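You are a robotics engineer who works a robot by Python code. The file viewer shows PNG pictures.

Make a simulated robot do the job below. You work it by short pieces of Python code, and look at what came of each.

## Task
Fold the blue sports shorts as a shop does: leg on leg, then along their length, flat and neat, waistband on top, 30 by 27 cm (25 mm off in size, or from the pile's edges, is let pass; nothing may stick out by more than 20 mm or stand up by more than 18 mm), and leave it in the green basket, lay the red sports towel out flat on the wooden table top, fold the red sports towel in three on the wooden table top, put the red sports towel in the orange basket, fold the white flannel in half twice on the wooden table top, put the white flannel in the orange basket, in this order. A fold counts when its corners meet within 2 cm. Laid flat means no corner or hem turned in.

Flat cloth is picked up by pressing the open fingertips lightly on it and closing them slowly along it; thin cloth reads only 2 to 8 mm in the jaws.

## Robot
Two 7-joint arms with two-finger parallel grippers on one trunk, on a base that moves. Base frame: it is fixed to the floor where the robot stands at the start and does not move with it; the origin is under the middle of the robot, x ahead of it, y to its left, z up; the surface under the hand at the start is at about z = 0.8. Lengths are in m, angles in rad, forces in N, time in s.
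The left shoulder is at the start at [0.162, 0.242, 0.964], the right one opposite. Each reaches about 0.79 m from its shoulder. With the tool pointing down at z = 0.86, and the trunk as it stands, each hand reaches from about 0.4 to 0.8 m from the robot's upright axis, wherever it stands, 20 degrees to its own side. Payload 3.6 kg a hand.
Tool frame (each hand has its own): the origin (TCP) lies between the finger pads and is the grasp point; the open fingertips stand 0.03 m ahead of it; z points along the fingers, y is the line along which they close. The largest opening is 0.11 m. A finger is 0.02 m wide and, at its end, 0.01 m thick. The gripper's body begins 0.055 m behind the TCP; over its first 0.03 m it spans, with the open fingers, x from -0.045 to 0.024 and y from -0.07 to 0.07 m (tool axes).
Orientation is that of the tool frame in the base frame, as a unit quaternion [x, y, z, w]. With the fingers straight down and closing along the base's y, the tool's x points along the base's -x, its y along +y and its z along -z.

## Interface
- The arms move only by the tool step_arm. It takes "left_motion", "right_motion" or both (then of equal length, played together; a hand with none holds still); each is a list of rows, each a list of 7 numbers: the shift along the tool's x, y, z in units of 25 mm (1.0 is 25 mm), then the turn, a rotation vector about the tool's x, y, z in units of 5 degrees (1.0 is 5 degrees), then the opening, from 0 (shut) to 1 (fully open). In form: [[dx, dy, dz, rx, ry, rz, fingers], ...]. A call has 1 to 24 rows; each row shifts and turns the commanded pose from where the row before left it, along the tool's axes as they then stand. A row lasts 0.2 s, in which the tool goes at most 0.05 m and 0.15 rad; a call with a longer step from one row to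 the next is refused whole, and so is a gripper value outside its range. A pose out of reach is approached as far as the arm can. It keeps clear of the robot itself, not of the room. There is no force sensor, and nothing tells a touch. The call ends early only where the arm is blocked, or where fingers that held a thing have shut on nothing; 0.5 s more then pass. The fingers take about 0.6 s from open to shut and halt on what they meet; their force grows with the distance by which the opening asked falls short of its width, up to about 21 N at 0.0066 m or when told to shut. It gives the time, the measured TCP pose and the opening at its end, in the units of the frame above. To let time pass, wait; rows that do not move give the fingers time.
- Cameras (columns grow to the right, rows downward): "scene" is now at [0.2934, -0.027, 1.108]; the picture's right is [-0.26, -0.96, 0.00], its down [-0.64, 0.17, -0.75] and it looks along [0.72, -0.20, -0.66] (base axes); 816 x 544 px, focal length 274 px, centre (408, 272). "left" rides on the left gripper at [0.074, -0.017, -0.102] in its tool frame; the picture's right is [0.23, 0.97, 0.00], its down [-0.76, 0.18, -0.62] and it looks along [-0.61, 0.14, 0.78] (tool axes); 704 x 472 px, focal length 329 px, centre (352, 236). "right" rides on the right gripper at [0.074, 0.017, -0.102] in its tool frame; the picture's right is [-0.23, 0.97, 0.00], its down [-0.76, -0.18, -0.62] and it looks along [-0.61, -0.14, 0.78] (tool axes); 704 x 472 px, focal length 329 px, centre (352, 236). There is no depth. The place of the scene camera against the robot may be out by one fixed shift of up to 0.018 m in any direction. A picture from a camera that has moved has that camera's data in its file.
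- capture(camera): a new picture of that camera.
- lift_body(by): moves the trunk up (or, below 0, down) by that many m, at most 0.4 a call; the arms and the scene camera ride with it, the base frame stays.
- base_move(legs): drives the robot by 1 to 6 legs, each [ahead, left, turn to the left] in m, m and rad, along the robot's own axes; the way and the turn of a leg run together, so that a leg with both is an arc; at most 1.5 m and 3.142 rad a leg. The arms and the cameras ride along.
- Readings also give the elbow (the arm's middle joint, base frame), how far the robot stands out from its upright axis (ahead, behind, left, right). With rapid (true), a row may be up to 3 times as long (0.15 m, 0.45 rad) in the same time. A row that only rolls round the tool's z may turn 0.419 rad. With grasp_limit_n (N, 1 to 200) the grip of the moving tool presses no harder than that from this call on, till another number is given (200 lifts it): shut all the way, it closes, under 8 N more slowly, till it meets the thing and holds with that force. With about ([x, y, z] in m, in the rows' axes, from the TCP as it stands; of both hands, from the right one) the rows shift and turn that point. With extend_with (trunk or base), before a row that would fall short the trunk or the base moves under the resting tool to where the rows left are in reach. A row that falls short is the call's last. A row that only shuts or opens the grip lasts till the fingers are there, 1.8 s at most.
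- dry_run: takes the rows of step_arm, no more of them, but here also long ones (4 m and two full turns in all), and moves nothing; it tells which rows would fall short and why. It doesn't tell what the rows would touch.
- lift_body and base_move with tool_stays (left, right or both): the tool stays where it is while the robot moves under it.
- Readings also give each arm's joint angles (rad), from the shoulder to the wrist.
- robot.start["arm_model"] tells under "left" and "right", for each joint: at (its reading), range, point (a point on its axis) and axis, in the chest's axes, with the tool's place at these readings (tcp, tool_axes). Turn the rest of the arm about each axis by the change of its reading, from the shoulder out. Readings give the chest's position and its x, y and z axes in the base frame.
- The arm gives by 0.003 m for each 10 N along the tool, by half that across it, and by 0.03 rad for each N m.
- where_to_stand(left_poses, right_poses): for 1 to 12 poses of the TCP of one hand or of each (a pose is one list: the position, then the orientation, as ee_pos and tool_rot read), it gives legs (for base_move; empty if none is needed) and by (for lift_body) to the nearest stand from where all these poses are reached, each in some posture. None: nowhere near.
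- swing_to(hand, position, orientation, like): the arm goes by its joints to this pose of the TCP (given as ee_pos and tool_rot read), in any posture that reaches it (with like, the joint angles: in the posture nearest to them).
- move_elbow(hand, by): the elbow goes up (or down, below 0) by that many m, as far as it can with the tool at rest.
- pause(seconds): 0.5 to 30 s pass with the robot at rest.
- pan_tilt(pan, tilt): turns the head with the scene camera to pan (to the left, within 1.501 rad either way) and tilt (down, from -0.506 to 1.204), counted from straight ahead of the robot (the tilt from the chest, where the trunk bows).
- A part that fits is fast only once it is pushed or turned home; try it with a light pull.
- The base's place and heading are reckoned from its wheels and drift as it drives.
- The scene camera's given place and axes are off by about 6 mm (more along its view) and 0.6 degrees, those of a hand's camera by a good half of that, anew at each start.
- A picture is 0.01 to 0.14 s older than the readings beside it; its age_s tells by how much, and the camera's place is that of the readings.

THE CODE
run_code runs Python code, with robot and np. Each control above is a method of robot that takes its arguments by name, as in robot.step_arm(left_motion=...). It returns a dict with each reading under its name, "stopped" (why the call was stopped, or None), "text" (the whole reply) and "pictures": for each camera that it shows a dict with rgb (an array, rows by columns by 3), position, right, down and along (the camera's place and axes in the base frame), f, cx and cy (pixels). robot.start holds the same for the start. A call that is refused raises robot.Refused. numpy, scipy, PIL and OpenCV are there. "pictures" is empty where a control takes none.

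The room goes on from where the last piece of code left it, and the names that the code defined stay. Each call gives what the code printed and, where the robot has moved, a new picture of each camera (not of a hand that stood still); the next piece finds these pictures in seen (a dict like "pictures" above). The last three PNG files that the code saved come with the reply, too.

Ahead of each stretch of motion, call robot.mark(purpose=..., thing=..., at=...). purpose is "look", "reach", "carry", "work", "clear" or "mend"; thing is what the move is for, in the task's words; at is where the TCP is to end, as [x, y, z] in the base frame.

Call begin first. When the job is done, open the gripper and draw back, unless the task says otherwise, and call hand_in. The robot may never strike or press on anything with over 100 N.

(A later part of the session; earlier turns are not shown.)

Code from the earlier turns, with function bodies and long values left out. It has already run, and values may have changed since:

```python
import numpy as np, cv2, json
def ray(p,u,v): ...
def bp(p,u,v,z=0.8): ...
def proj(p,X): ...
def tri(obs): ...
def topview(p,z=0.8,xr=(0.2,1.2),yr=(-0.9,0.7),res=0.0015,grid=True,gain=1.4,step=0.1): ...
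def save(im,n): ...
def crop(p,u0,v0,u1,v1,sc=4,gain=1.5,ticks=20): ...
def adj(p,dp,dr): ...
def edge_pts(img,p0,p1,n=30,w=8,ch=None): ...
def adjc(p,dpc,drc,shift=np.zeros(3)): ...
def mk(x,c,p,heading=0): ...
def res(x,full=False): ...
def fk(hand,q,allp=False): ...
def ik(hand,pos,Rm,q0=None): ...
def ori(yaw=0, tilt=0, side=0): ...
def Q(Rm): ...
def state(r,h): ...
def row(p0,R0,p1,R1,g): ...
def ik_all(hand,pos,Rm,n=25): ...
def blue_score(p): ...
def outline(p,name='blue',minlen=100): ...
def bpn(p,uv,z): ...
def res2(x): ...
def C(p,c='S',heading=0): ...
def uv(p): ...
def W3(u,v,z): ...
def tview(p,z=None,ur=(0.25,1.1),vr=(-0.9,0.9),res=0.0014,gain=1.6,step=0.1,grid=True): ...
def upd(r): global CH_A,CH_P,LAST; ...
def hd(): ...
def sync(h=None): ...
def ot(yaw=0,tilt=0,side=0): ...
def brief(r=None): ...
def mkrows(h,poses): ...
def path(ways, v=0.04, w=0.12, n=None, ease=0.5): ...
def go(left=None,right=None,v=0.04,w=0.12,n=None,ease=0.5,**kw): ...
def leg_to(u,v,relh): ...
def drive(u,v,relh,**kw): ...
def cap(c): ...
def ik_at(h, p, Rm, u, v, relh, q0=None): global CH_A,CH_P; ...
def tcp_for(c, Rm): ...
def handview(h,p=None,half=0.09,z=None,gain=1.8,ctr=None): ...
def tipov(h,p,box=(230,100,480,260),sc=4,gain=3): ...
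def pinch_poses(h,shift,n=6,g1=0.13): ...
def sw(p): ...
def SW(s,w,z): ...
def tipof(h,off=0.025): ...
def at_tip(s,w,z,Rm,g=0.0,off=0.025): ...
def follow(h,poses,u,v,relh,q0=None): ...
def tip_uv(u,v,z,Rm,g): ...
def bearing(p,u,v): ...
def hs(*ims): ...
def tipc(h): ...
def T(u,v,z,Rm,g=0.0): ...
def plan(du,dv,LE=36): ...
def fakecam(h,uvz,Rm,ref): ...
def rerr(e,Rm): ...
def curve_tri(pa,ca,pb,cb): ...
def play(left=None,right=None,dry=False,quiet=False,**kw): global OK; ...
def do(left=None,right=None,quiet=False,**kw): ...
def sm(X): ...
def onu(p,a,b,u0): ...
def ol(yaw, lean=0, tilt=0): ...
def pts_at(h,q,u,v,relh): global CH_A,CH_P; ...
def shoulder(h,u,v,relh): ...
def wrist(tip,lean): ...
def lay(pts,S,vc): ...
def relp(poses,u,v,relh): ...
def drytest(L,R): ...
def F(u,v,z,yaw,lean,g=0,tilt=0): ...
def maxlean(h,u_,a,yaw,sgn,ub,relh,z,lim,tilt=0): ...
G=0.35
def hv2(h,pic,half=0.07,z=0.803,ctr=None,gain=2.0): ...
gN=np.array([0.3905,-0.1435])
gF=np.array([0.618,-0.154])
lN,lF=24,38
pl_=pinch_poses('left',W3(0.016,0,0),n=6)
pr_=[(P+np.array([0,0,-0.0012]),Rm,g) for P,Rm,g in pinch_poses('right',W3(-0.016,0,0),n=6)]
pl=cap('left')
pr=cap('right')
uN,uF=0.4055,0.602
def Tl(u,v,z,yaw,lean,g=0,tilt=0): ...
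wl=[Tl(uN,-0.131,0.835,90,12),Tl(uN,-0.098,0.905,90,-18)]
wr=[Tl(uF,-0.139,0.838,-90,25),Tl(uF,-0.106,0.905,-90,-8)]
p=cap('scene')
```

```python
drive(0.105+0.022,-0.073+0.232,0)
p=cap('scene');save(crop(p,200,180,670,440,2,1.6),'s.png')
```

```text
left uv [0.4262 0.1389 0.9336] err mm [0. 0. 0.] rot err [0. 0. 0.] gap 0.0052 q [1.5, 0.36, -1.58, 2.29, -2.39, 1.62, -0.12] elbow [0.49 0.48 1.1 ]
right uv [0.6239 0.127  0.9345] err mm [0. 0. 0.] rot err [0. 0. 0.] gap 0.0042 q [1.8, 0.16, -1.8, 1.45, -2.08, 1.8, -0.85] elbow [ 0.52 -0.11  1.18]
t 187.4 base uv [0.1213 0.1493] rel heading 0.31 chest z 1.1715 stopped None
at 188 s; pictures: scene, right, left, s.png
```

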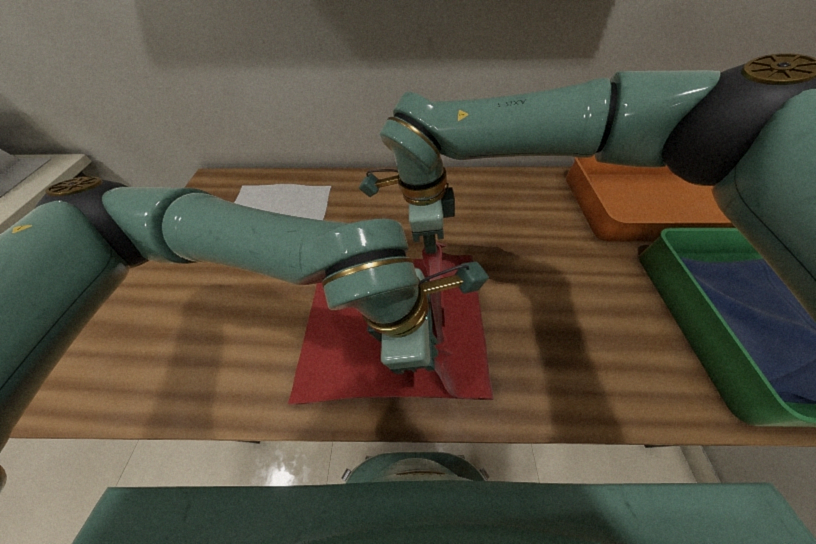

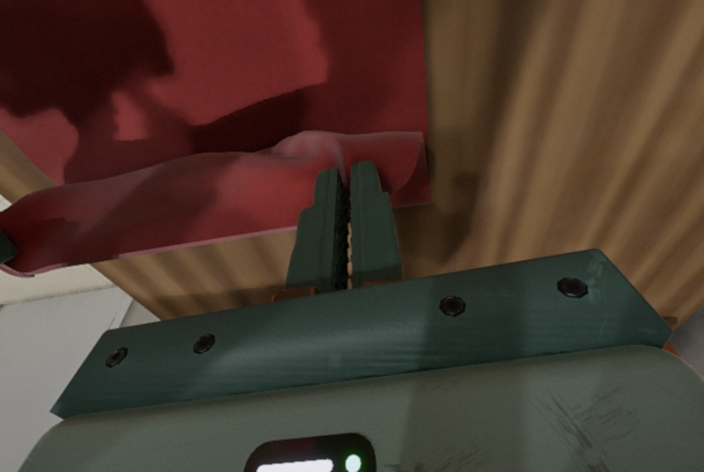

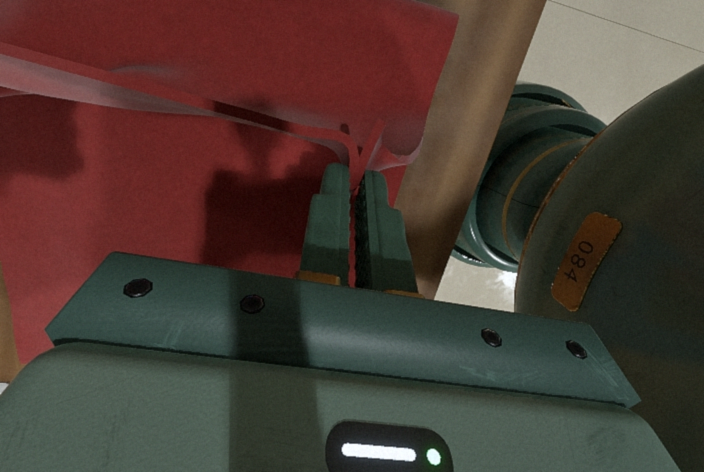

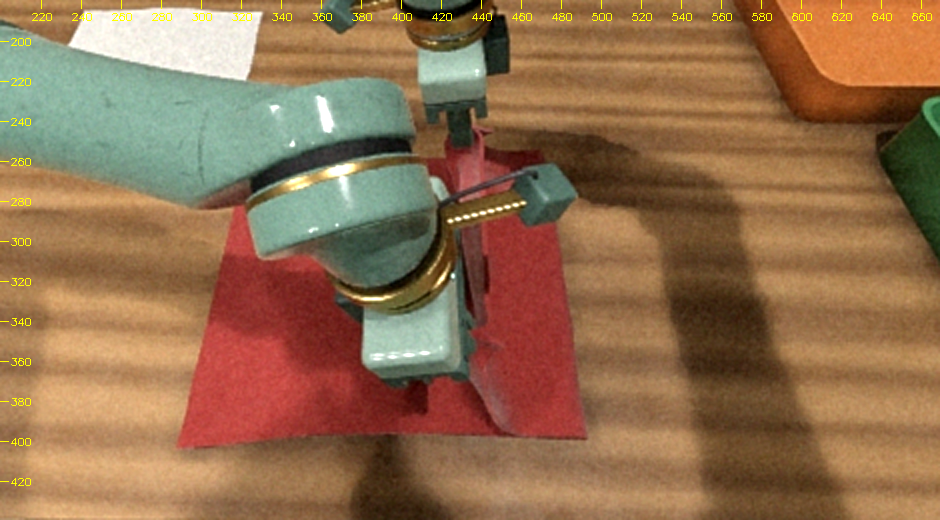

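```python
for a,b in((492,398),(472,255),(289,402),(450,396)): print(uv(bp(p,a,b,0.806)).round(3))
pl=cap('left');pr=cap('right')
print('L cam crease',uv(bp(pl,458,14,0.807)).round(3),'R cam crease',uv(bp(pr,430,203,0.807)).round(3))
print(tipc('left'),tipc('right'))
save(crop(p,380,300,520,420,6,1.8),'s.png')
```

```text
[0.379 0.028 0.806]
[0.684 0.02  0.806]
[0.374 0.366 0.806]
[0.382 0.097 0.806]
L cam crease [0.375 0.021 0.807] R cam crease [0.668 0.016 0.807]
[0.42641823 0.12964602 0.90507021] [0.62382651 0.12289402 0.90478612]
at 188 s; pictures: s.png
```

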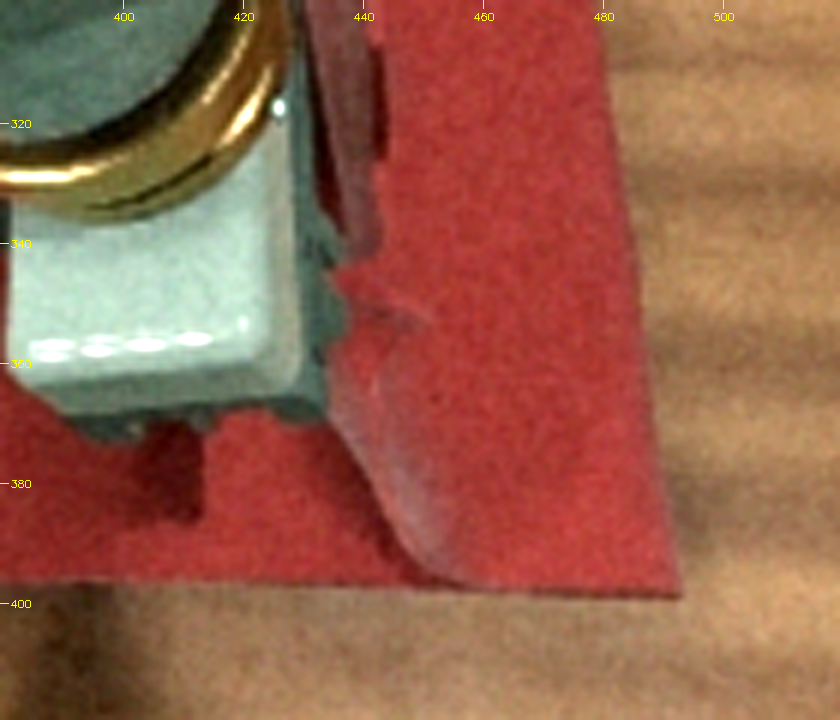

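```python
for lR,tR in((-45,0),(-45,10),(-42,10),(-38,10),(-34,10)):
    wl=[Tl(0.427,0.152,0.862,90,-42),Tl(0.428,0.172,0.824,90,-62)]
    wr=[Tl(0.625,0.150,0.862,-90,lR*0.62,0,tR/2),Tl(0.626,0.172,0.822,-90,lR,0,tR)]
    go(left=wl,right=wr,v=0.02,dry=True);print(lR,tR,OK)
    if OK: break
print(follow('right',wr,0.1213,0.1493,0.31));print(follow('left',wl,0.1213,0.1493,0.31))
```

```text
DRY right hand would fall short: row 6, 7, 8 (row 6: joint 2 at its end (1 is at the shoulder); short by 0.005 m and 0.035 rad; the last pose is in reach with the trunk moved by -0.15 m; with extend_with the robot looks for a place from which the rows are in reach)
-45 0 False
DRY right hand would fall short: row 7, 8 (row 7: joint 2, 5 at its end (1 is at the shoulder); short by 0.005 m and 0.017 rad; the last pose is in reach with the trunk moved by -0.15 m; with extend_with the robot looks for a place from which the rows are in reach)
-45 10 False
DRY right hand would fall short: row 8 (row 8: joint 2, 5 at its end (1 is at the shoulder); short by 0.008 m and 0.035 rad; the last pose is in reach with the trunk moved by -0.1 m; with extend_with the robot looks for a place from which the rows are in reach)
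-42 10 False
-38 10 True
[([1.76, -0.15, -2.0, 1.19, -2.17, 1.9, -0.86], 0.0, 0.0, [0.51, -0.01, 1.17]), ([1.45, -0.4, -1.87, 0.76, -2.86, 2.29, -1.24], 0.0, 0.0, [0.46, 0.06, 1.08])]
[([1.16, 0.76, -1.56, 2.36, -2.42, 1.01, -0.25], 0.0, 0.0, [0.41, 0.59, 1.03]), ([0.85, 0.93, -1.49, 2.17, -1.78, 0.44, -0.91], 0.0, 0.0, [0.33, 0.63, 1.01])]
at 188 s; pictures: scene
```

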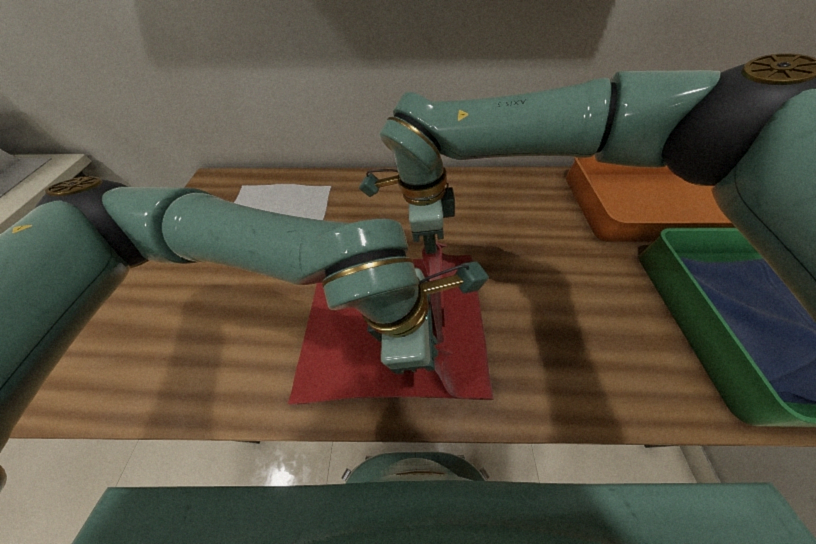

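```python
for lR,tR in((-37,0),(-36,4),(-34,4)):
    wl=[Tl(0.427,0.152,0.862,90,-42),Tl(0.428,0.172,0.824,90,-62)]
    wr=[Tl(0.625,0.148,0.862,-90,lR*0.62,0,tR/2),Tl(0.626,0.170,0.822,-90,lR,0,tR)]
    go(left=wl,right=wr,v=0.02,dry=True);print(lR,tR,OK)
    if OK: break
if OK: go(left=wl,right=wr,v=0.02)
p=cap('scene');pl=cap('left');pr=cap('right');save(crop(p,260,200,540,420,3,1.8),'s.png')
save(hs(crop(pl,180,0,530,260,2,2),crop(pr,180,0,530,260,2,2)),'h.png')
```

```text
DRY right hand would fall short: row 8 (row 8: joint 2, 5 at its end (1 is at the shoulder); short by 0.008 m and 0.035 rad; the last pose is in reach with the trunk moved by -0.1 m; with extend_with the robot looks for a place from which the rows are in reach)
-37 0 False
-36 4 True
left uv [0.4287 0.1978 0.8376] err mm [ 0.7 -0.7 -0.5] rot err [ 0.1 -0.   0.1] gap 0.0054 q [0.94, 0.93, -1.6, 2.17, -1.76, 0.36, -0.86] elbow [0.35 0.63 1.02]
right uv [0.6226 0.187  0.8472] err mm [-1.3 -0.6  1. ] rot err [-0.2 -0.3  0.1] gap 0.0042 q [1.43, -0.41, -1.78, 0.66, -2.87, 2.32, -1.32] elbow [0.46 0.06 1.08]
t 190.5 base uv [0.1212 0.1489] rel heading 0.31 chest z 1.172 stopped None
at 191 s; pictures: scene, right, left, s.png, h.png
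```

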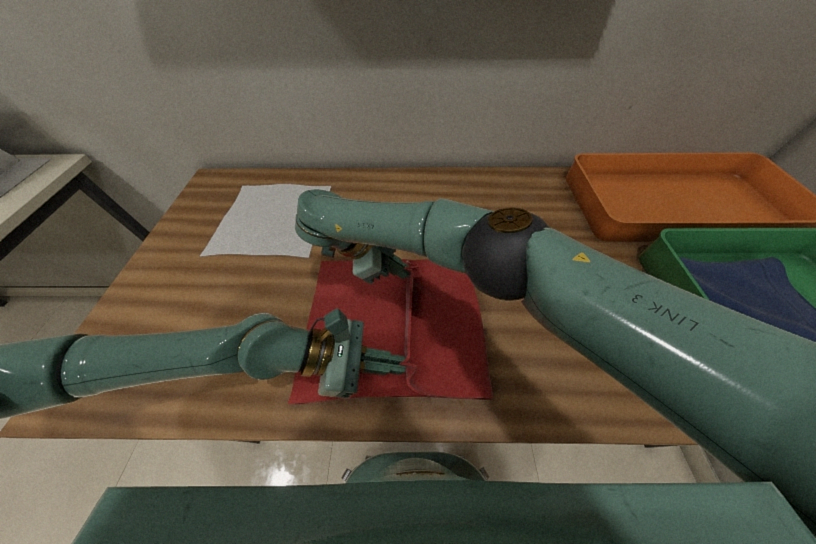

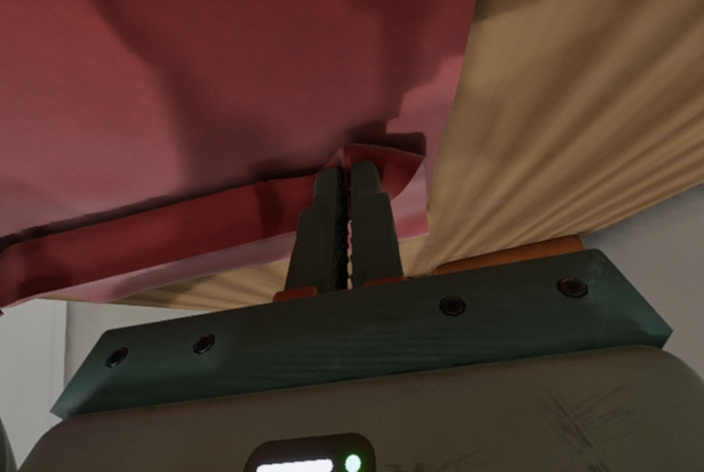

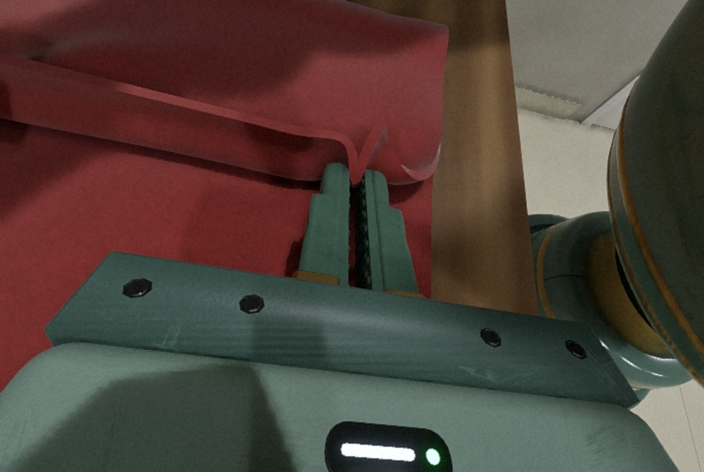

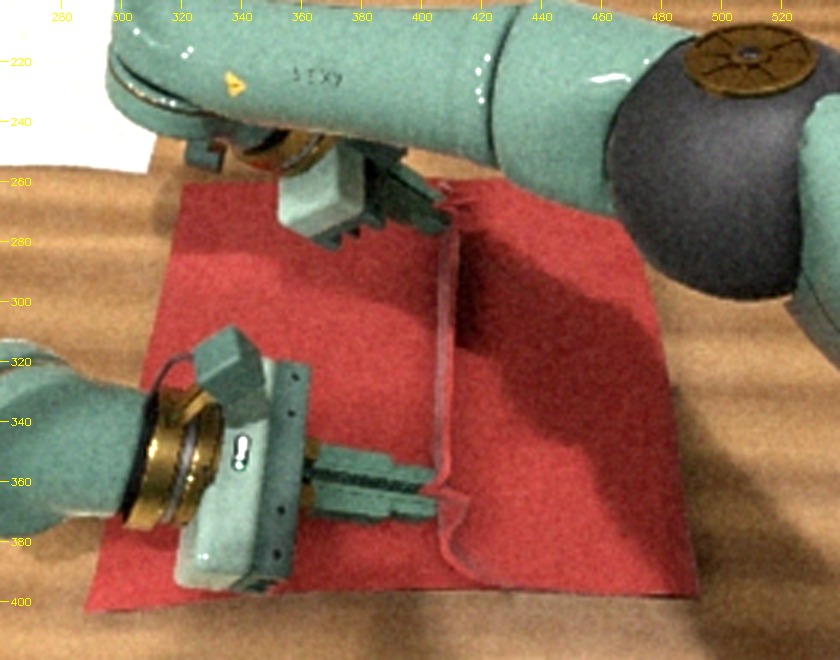

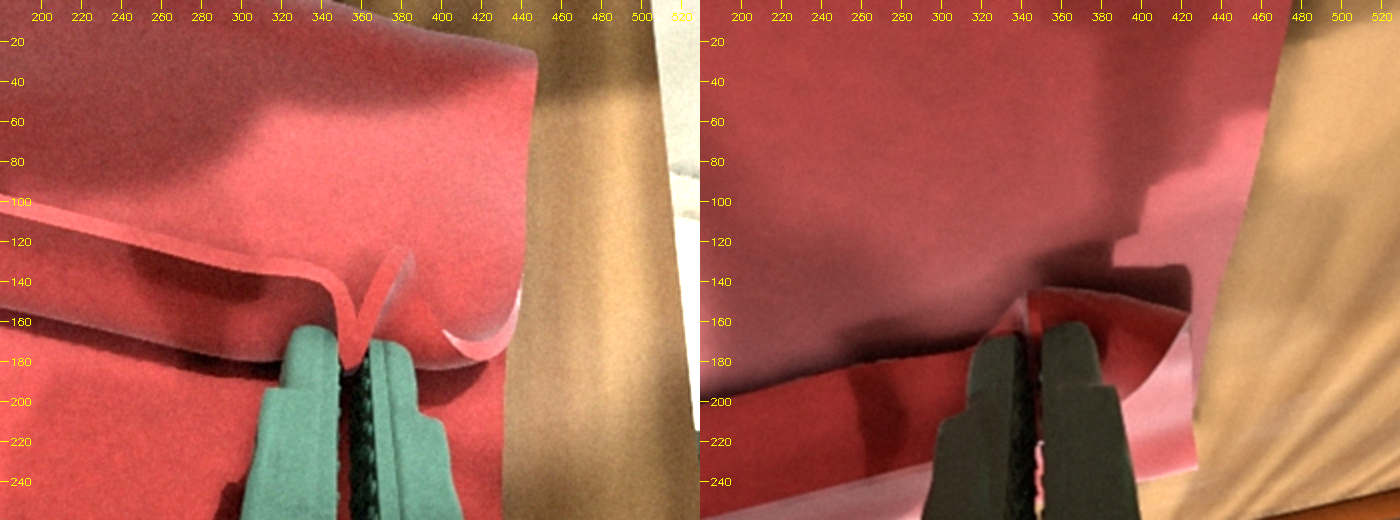

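```python
wl=[Tl(0.428,0.174,0.825,90,-62,0.25),Tl(0.428,0.205,0.865,90,-45,0.35)]
wr=[Tl(0.626,0.170,0.824,-90,-35,0.25,4),Tl(0.626,0.190,0.868,-90,-22,0.35,2)]
robot.mark(purpose='clear',thing='red sports towel',at=wr[-1][0].tolist())
L1=[Tl(0.428,0.172+0.001*i,0.824,90,-62,0.12+0.07*i) for i in range(1,4)];R1=[Tl(0.626,0.170,0.822+0.0007*i,-90,-36+0.3*i,0.12+0.07*i,4) for i in range(1,4)]
play(left=L1,right=R1,quiet=True)
p=cap('scene');pl=cap('left');pr=cap('right');save(crop(p,260,200,540,420,3,1.8),'s.png')
save(hs(crop(pl,180,0,530,260,2,2),crop(pr,180,0,530,260,2,2)),'h.png');brief()
```

```text
left uv [0.4285 0.2011 0.8375] err mm [ 0.5 -0.4 -0.6] rot err [0.  0.1 0.2] gap 0.0364 q [0.94, 0.94, -1.6, 2.17, -1.73, 0.36, -0.89] elbow [0.34 0.63 1.02]
right uv [0.6238 0.1876 0.8495] err mm [-0.1  0.4  0.9] rot err [-0.1 -0.3 -0.1] gap 0.0362 q [1.46, -0.4, -1.83, 0.69, -2.77, 2.28, -1.28] elbow [0.47 0.06 1.09]
t 192.3 base uv [0.1212 0.1489] rel heading 0.31 chest z 1.1717 stopped None
at 192 s; pictures: scene, right, left, s.png, h.png
```

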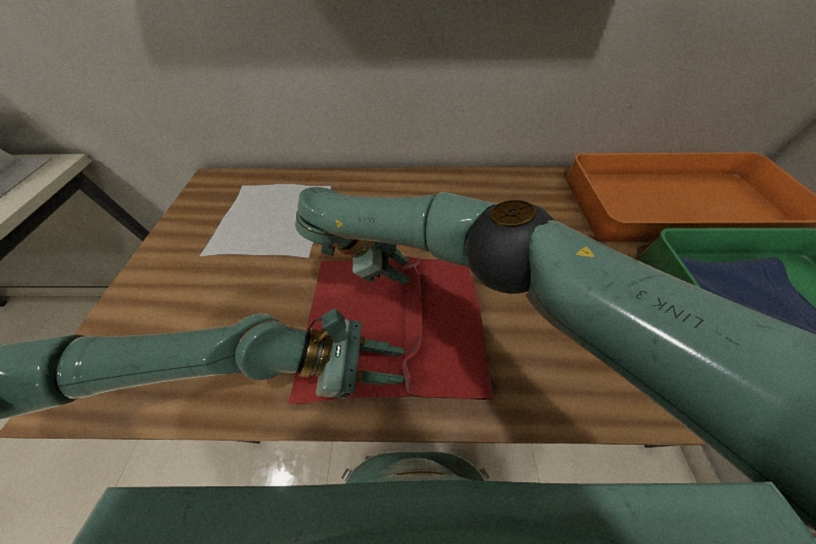

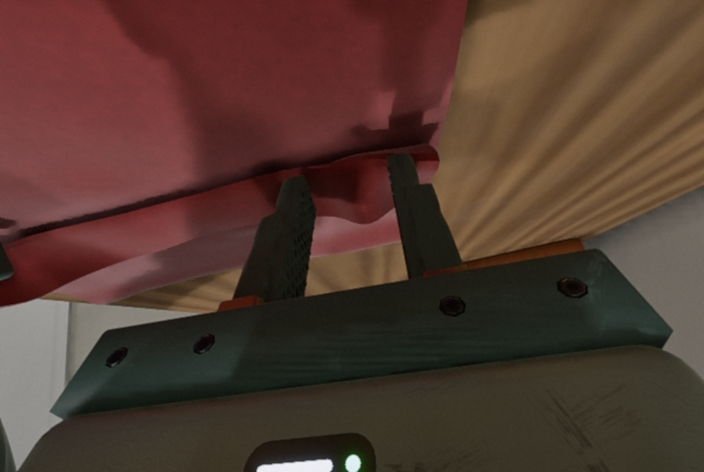

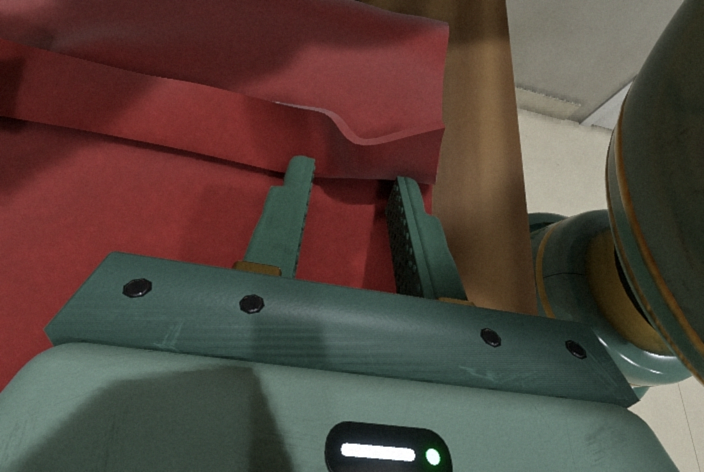

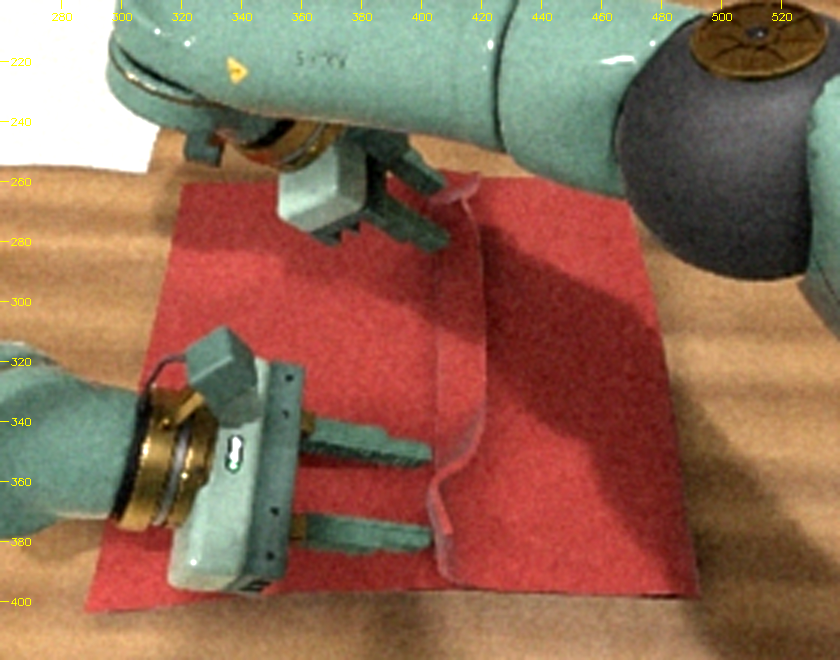

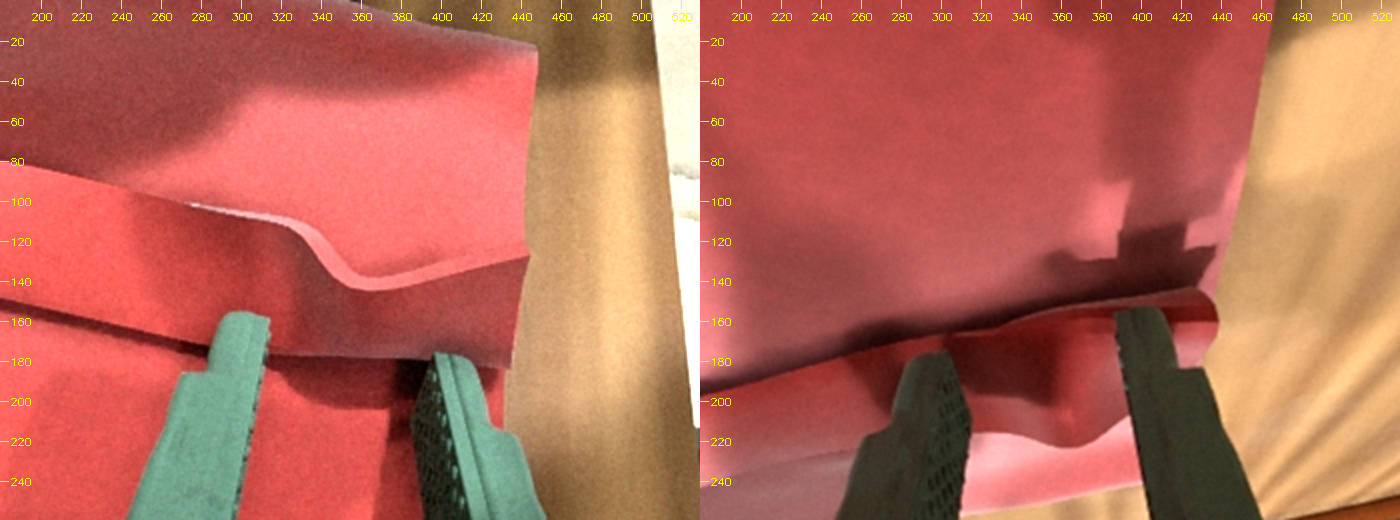

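```python
print([uv(bp(p,a,b,z)).round(3).tolist() for a,b,z in((421,310,0.812),(405,310,0.81),(420,285,0.812),(420,340,0.815),(419,258,0.825))])
g=0.6;uN,uF=0.437,0.615
def Fs(u,v,z,yaw,lean,g): return F(u,v,z,yaw,lean,g)
wl=[Tl(0.43,0.172,0.858,90,-45,0.45),Tl(uN,0.125,0.855,90,-18,g),F(uN,0.118,0.8125,90,-8,g)]
wr=[Tl(0.624,0.168,0.858,-90,-27,0.45),Tl(uF,0.122,0.855,-90,-13,g),F(uF,0.115,0.811,-90,-8,g)]
robot.mark(purpose='work',thing='red sports towel',at=F(uF,0.21,0.811,-90,-8,g)[0].tolist())
do(left=wl,right=wr,v=0.025)
p=cap('scene');pl=cap('left');pr=cap('right');save(crop(p,260,200,540,420,3,1.8),'s.png')
save(hs(crop(pl,180,0,530,260,2,2),crop(pr,180,0,530,260,2,2)),'h.png')
```

```text
[[0.54, 0.141, 0.812], [0.542, 0.173, 0.81], [0.599, 0.142, 0.812], [0.477, 0.145, 0.815], [0.662, 0.143, 0.825]]
left uv [0.4366 0.1117 0.8436] err mm [-0.4 -0.5  0. ] rot err [ 0.  0. -0.] gap 0.0644 q [1.45, 0.16, -1.79, 2.0, -2.45, 1.58, -0.14] elbow [0.5  0.42 1.08]
right uv [0.6151 0.1096 0.8427] err mm [0.1 0.3 0.6] rot err [ 0.1 -0.1 -0.2] gap 0.0652 q [1.46, 0.21, -1.64, 1.44, -2.46, 1.87, -0.89] elbow [ 0.5  -0.13  1.08]
t 194.9 base uv [0.1212 0.1489] rel heading 0.31 chest z 1.1717 stopped None
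at 195 s; pictures: scene, right, left, s.png, h.png
```

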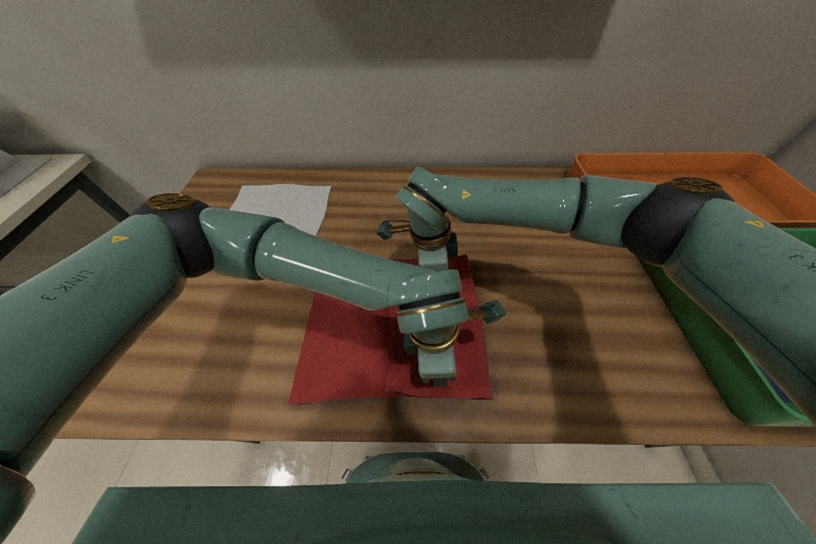

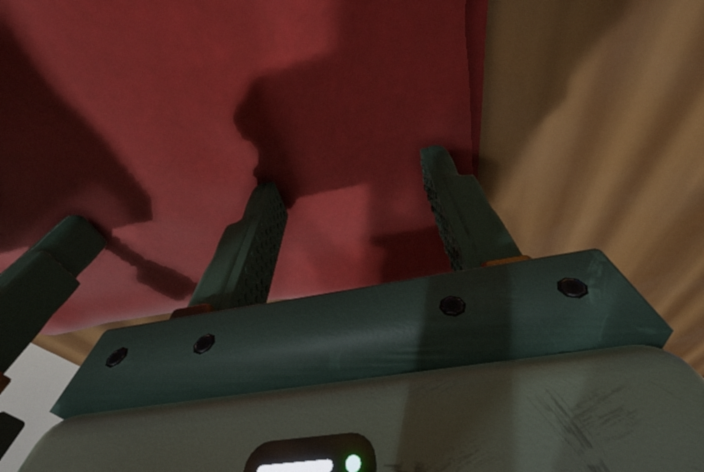

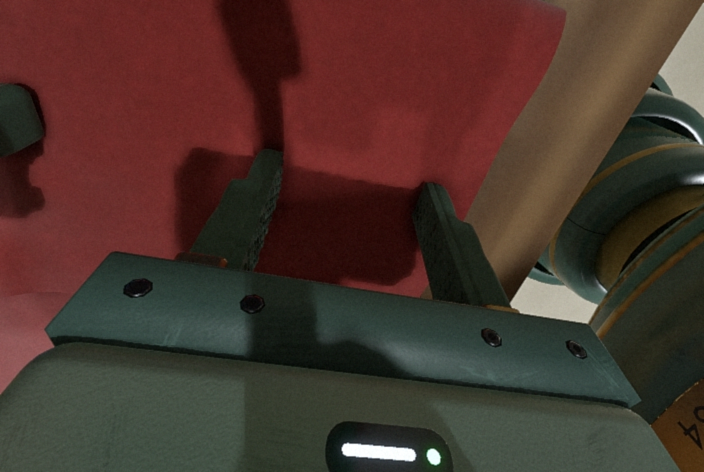

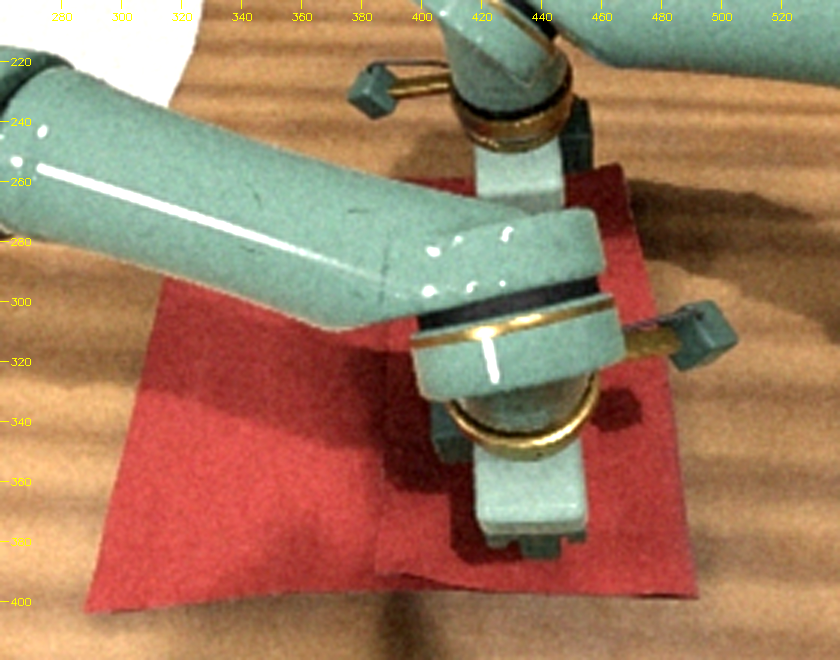

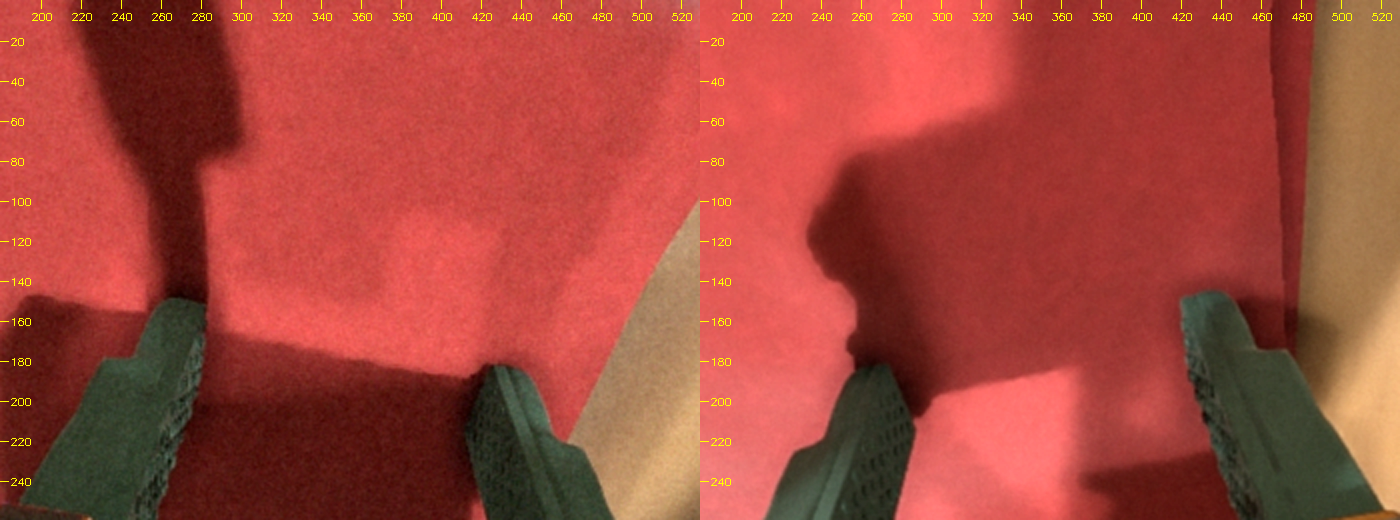

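```python
p=cap('scene');save(tview(p,0.806,(0.32,0.74),(-0.05,0.42),res=0.0005,step=0.05,gain=2.0),'s.png')
for n_,(a,b,z) in dict(hemN=(385,390,0.808),hemM=(389,315,0.808),crN=(492.5,398,0.806),crF=(467,255,0.808),LN=(288,403,0.803)).items(): print(n_,uv(bp(p,a,b,z)).round(3))
pl=cap('left');pr=cap('right')
save(tview(pr,0.807,(0.5,0.72),(0.05,0.30),res=0.0004,step=0.02,gain=2.5),'r.png')
save(tview(pl,0.807,(0.34,0.62),(-0.02,0.26),res=0.0004,step=0.02,gain=2.5),'l.png')
```

```text
hemN [0.392 0.206 0.808]
hemM [0.532 0.205 0.808]
crN [0.379 0.026 0.806]
crF [0.683 0.031 0.808]
LN [0.373 0.368 0.803]
at 195 s; pictures: s.png, r.png, l.png
```

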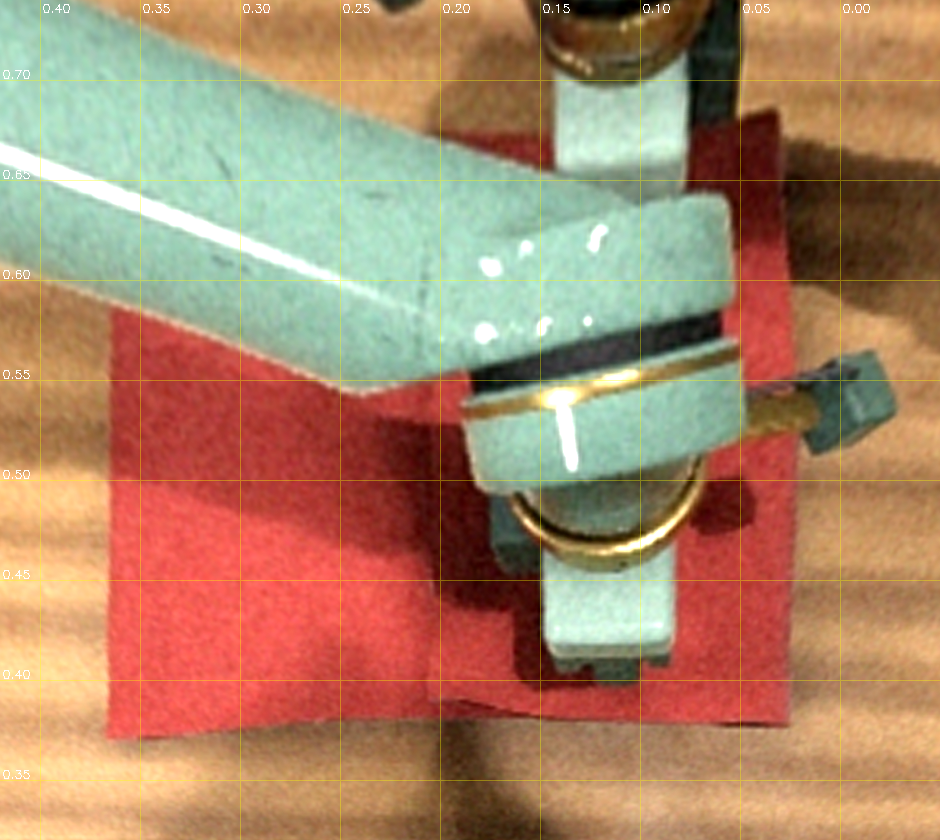

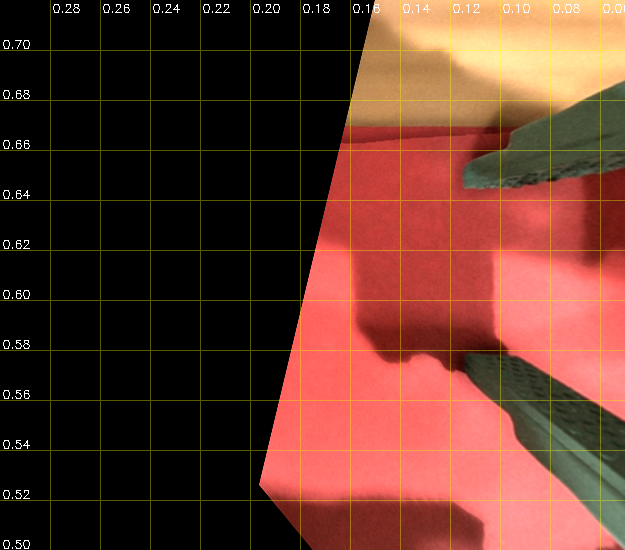

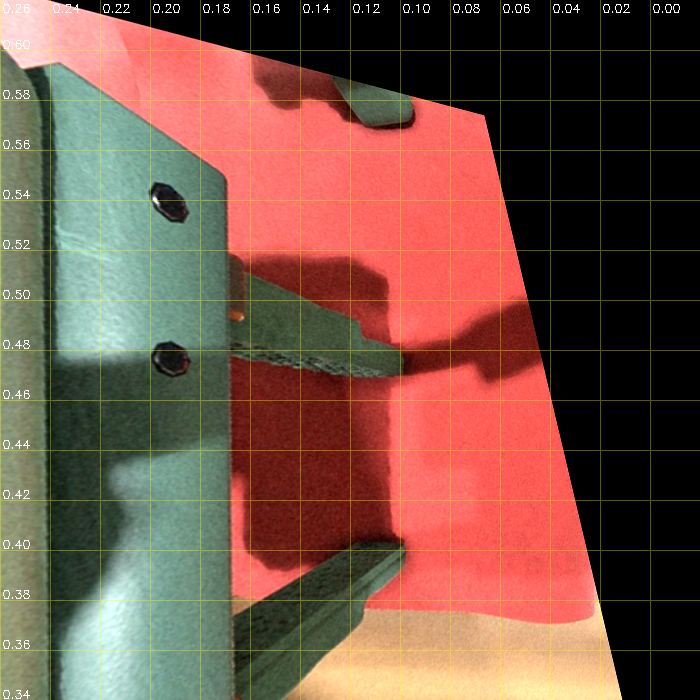

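```python
robot.mark(purpose='mend',thing='red sports towel',at=F(uF,0.055,0.806,-90,-8,g)[0].tolist())
wl=[F(uN,0.080,0.8135,90,-8,g),F(uN,0.072,0.8075,90,-8,g)];wr=[F(uF,0.080,0.8125,-90,-8,g),F(uF,0.072,0.8058,-90,-8,g)]
do(left=wl,right=wr,v=0.015)
```

```text
left uv [0.4371 0.0663 0.8405] err mm [0.1 0.  1.9] rot err [ 0.1 -0.1 -0. ] gap 0.0642 q [1.43, 0.02, -1.78, 1.85, -2.43, 1.58, -0.15] elbow [0.5  0.37 1.07]
right uv [0.6145 0.067  0.8388] err mm [-0.5  0.8  1.9] rot err [-0.  -0.3 -0.2] gap 0.0652 q [1.46, 0.34, -1.66, 1.54, -2.45, 1.84, -0.9] elbow [ 0.49 -0.16  1.09]
t 196.1 base uv [0.1212 0.149 ] rel heading 0.31 chest z 1.172 stopped None
at 196 s; pictures: scene, right, left
```

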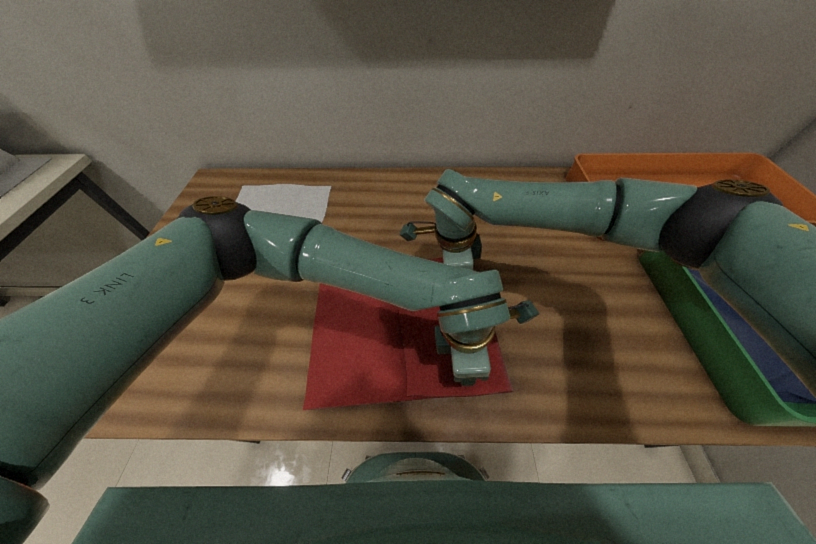

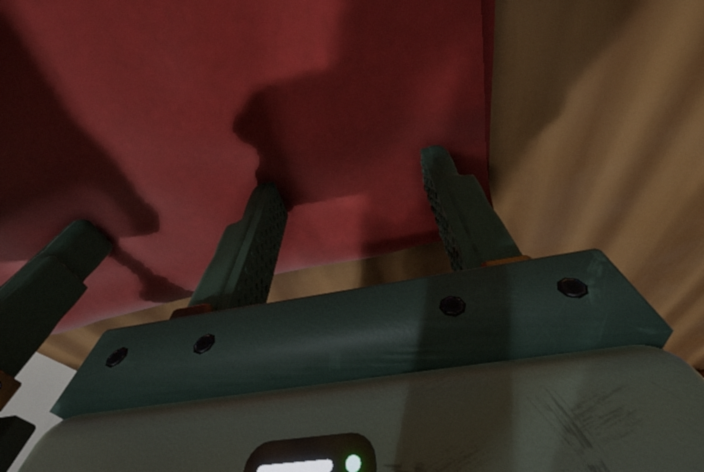

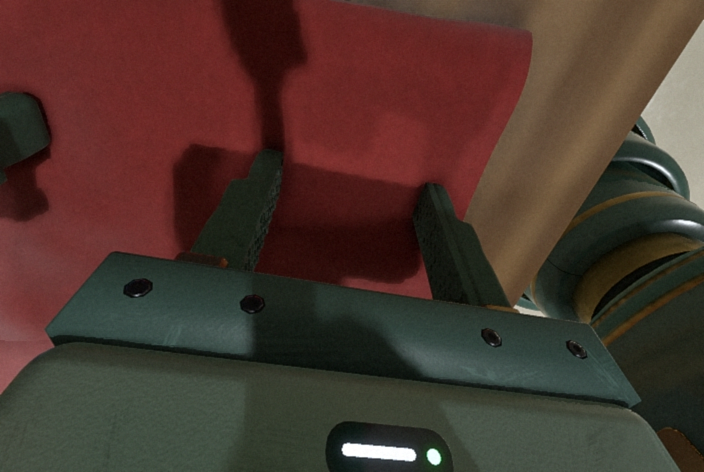

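```python
p=cap('scene');save(tview(p,0.806,(0.32,0.74),(-0.07,0.40),res=0.0005,step=0.05,gain=2.0),'s.png')
pl=cap('left');pr=cap('right')
save(tview(pr,0.807,(0.4,0.72),(-0.05,0.20),res=0.0004,step=0.02,gain=2.5),'r.png')
save(tview(pl,0.807,(0.34,0.62),(-0.05,0.23),res=0.0004,step=0.02,gain=2.5),'l.png')
```

```text
at 196 s; pictures: s.png, r.png, l.png
```

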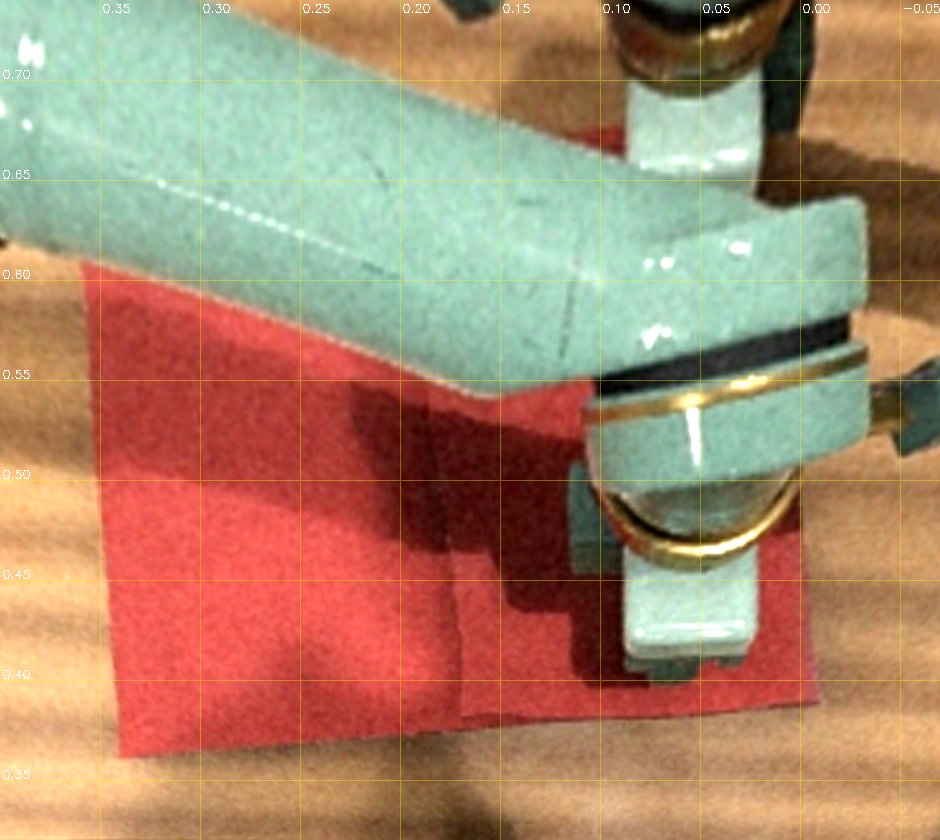

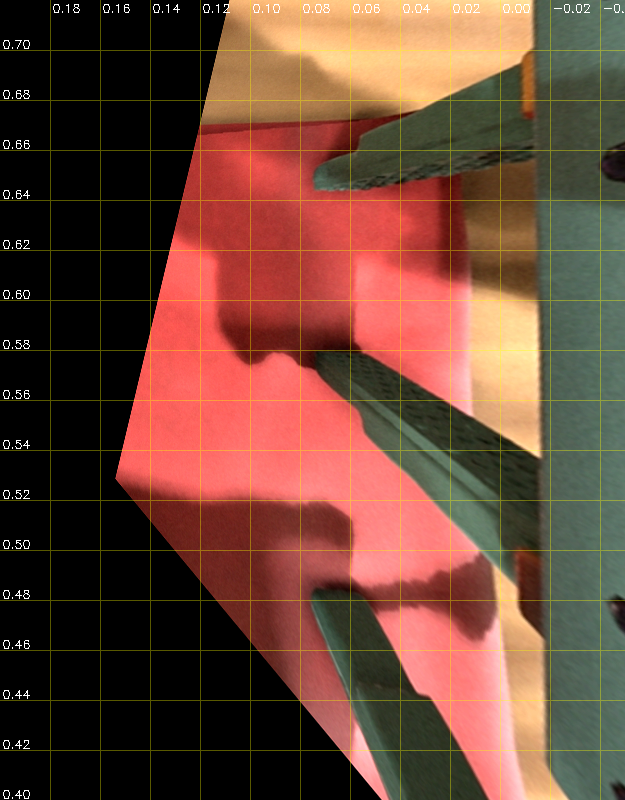

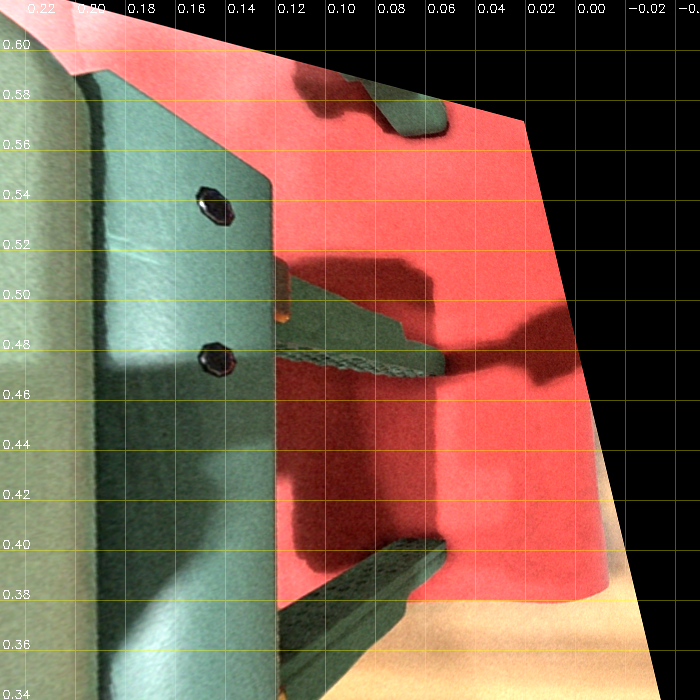

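```python
wl=[F(uN,0.062,0.8075,90,-8,g)];wr=[F(uF,0.058,0.8058,-90,-8,g)]
do(left=wl,right=wr,v=0.005)
p=cap('scene');save(tview(p,0.806,(0.32,0.74),(-0.07,0.40),res=0.0005,step=0.05,gain=2.0),'s.png')
```

```text
left uv [0.4369 0.0562 0.8409] err mm [-0.1 -0.   2.3] rot err [ 0.1 -0.1 -0. ] gap 0.0642 q [1.43, -0.01, -1.78, 1.82, -2.43, 1.58, -0.16] elbow [0.5  0.36 1.07]
right uv [0.6151 0.0531 0.8387] err mm [0.1 0.9 1.8] rot err [ 0.1 -0.3 -0.1] gap 0.0652 q [1.46, 0.38, -1.66, 1.56, -2.45, 1.83, -0.92] elbow [ 0.49 -0.18  1.09]
t 197.1 base uv [0.1212 0.1489] rel heading 0.31 chest z 1.1718 stopped None
at 197 s; pictures: scene, right, left, s.png
```

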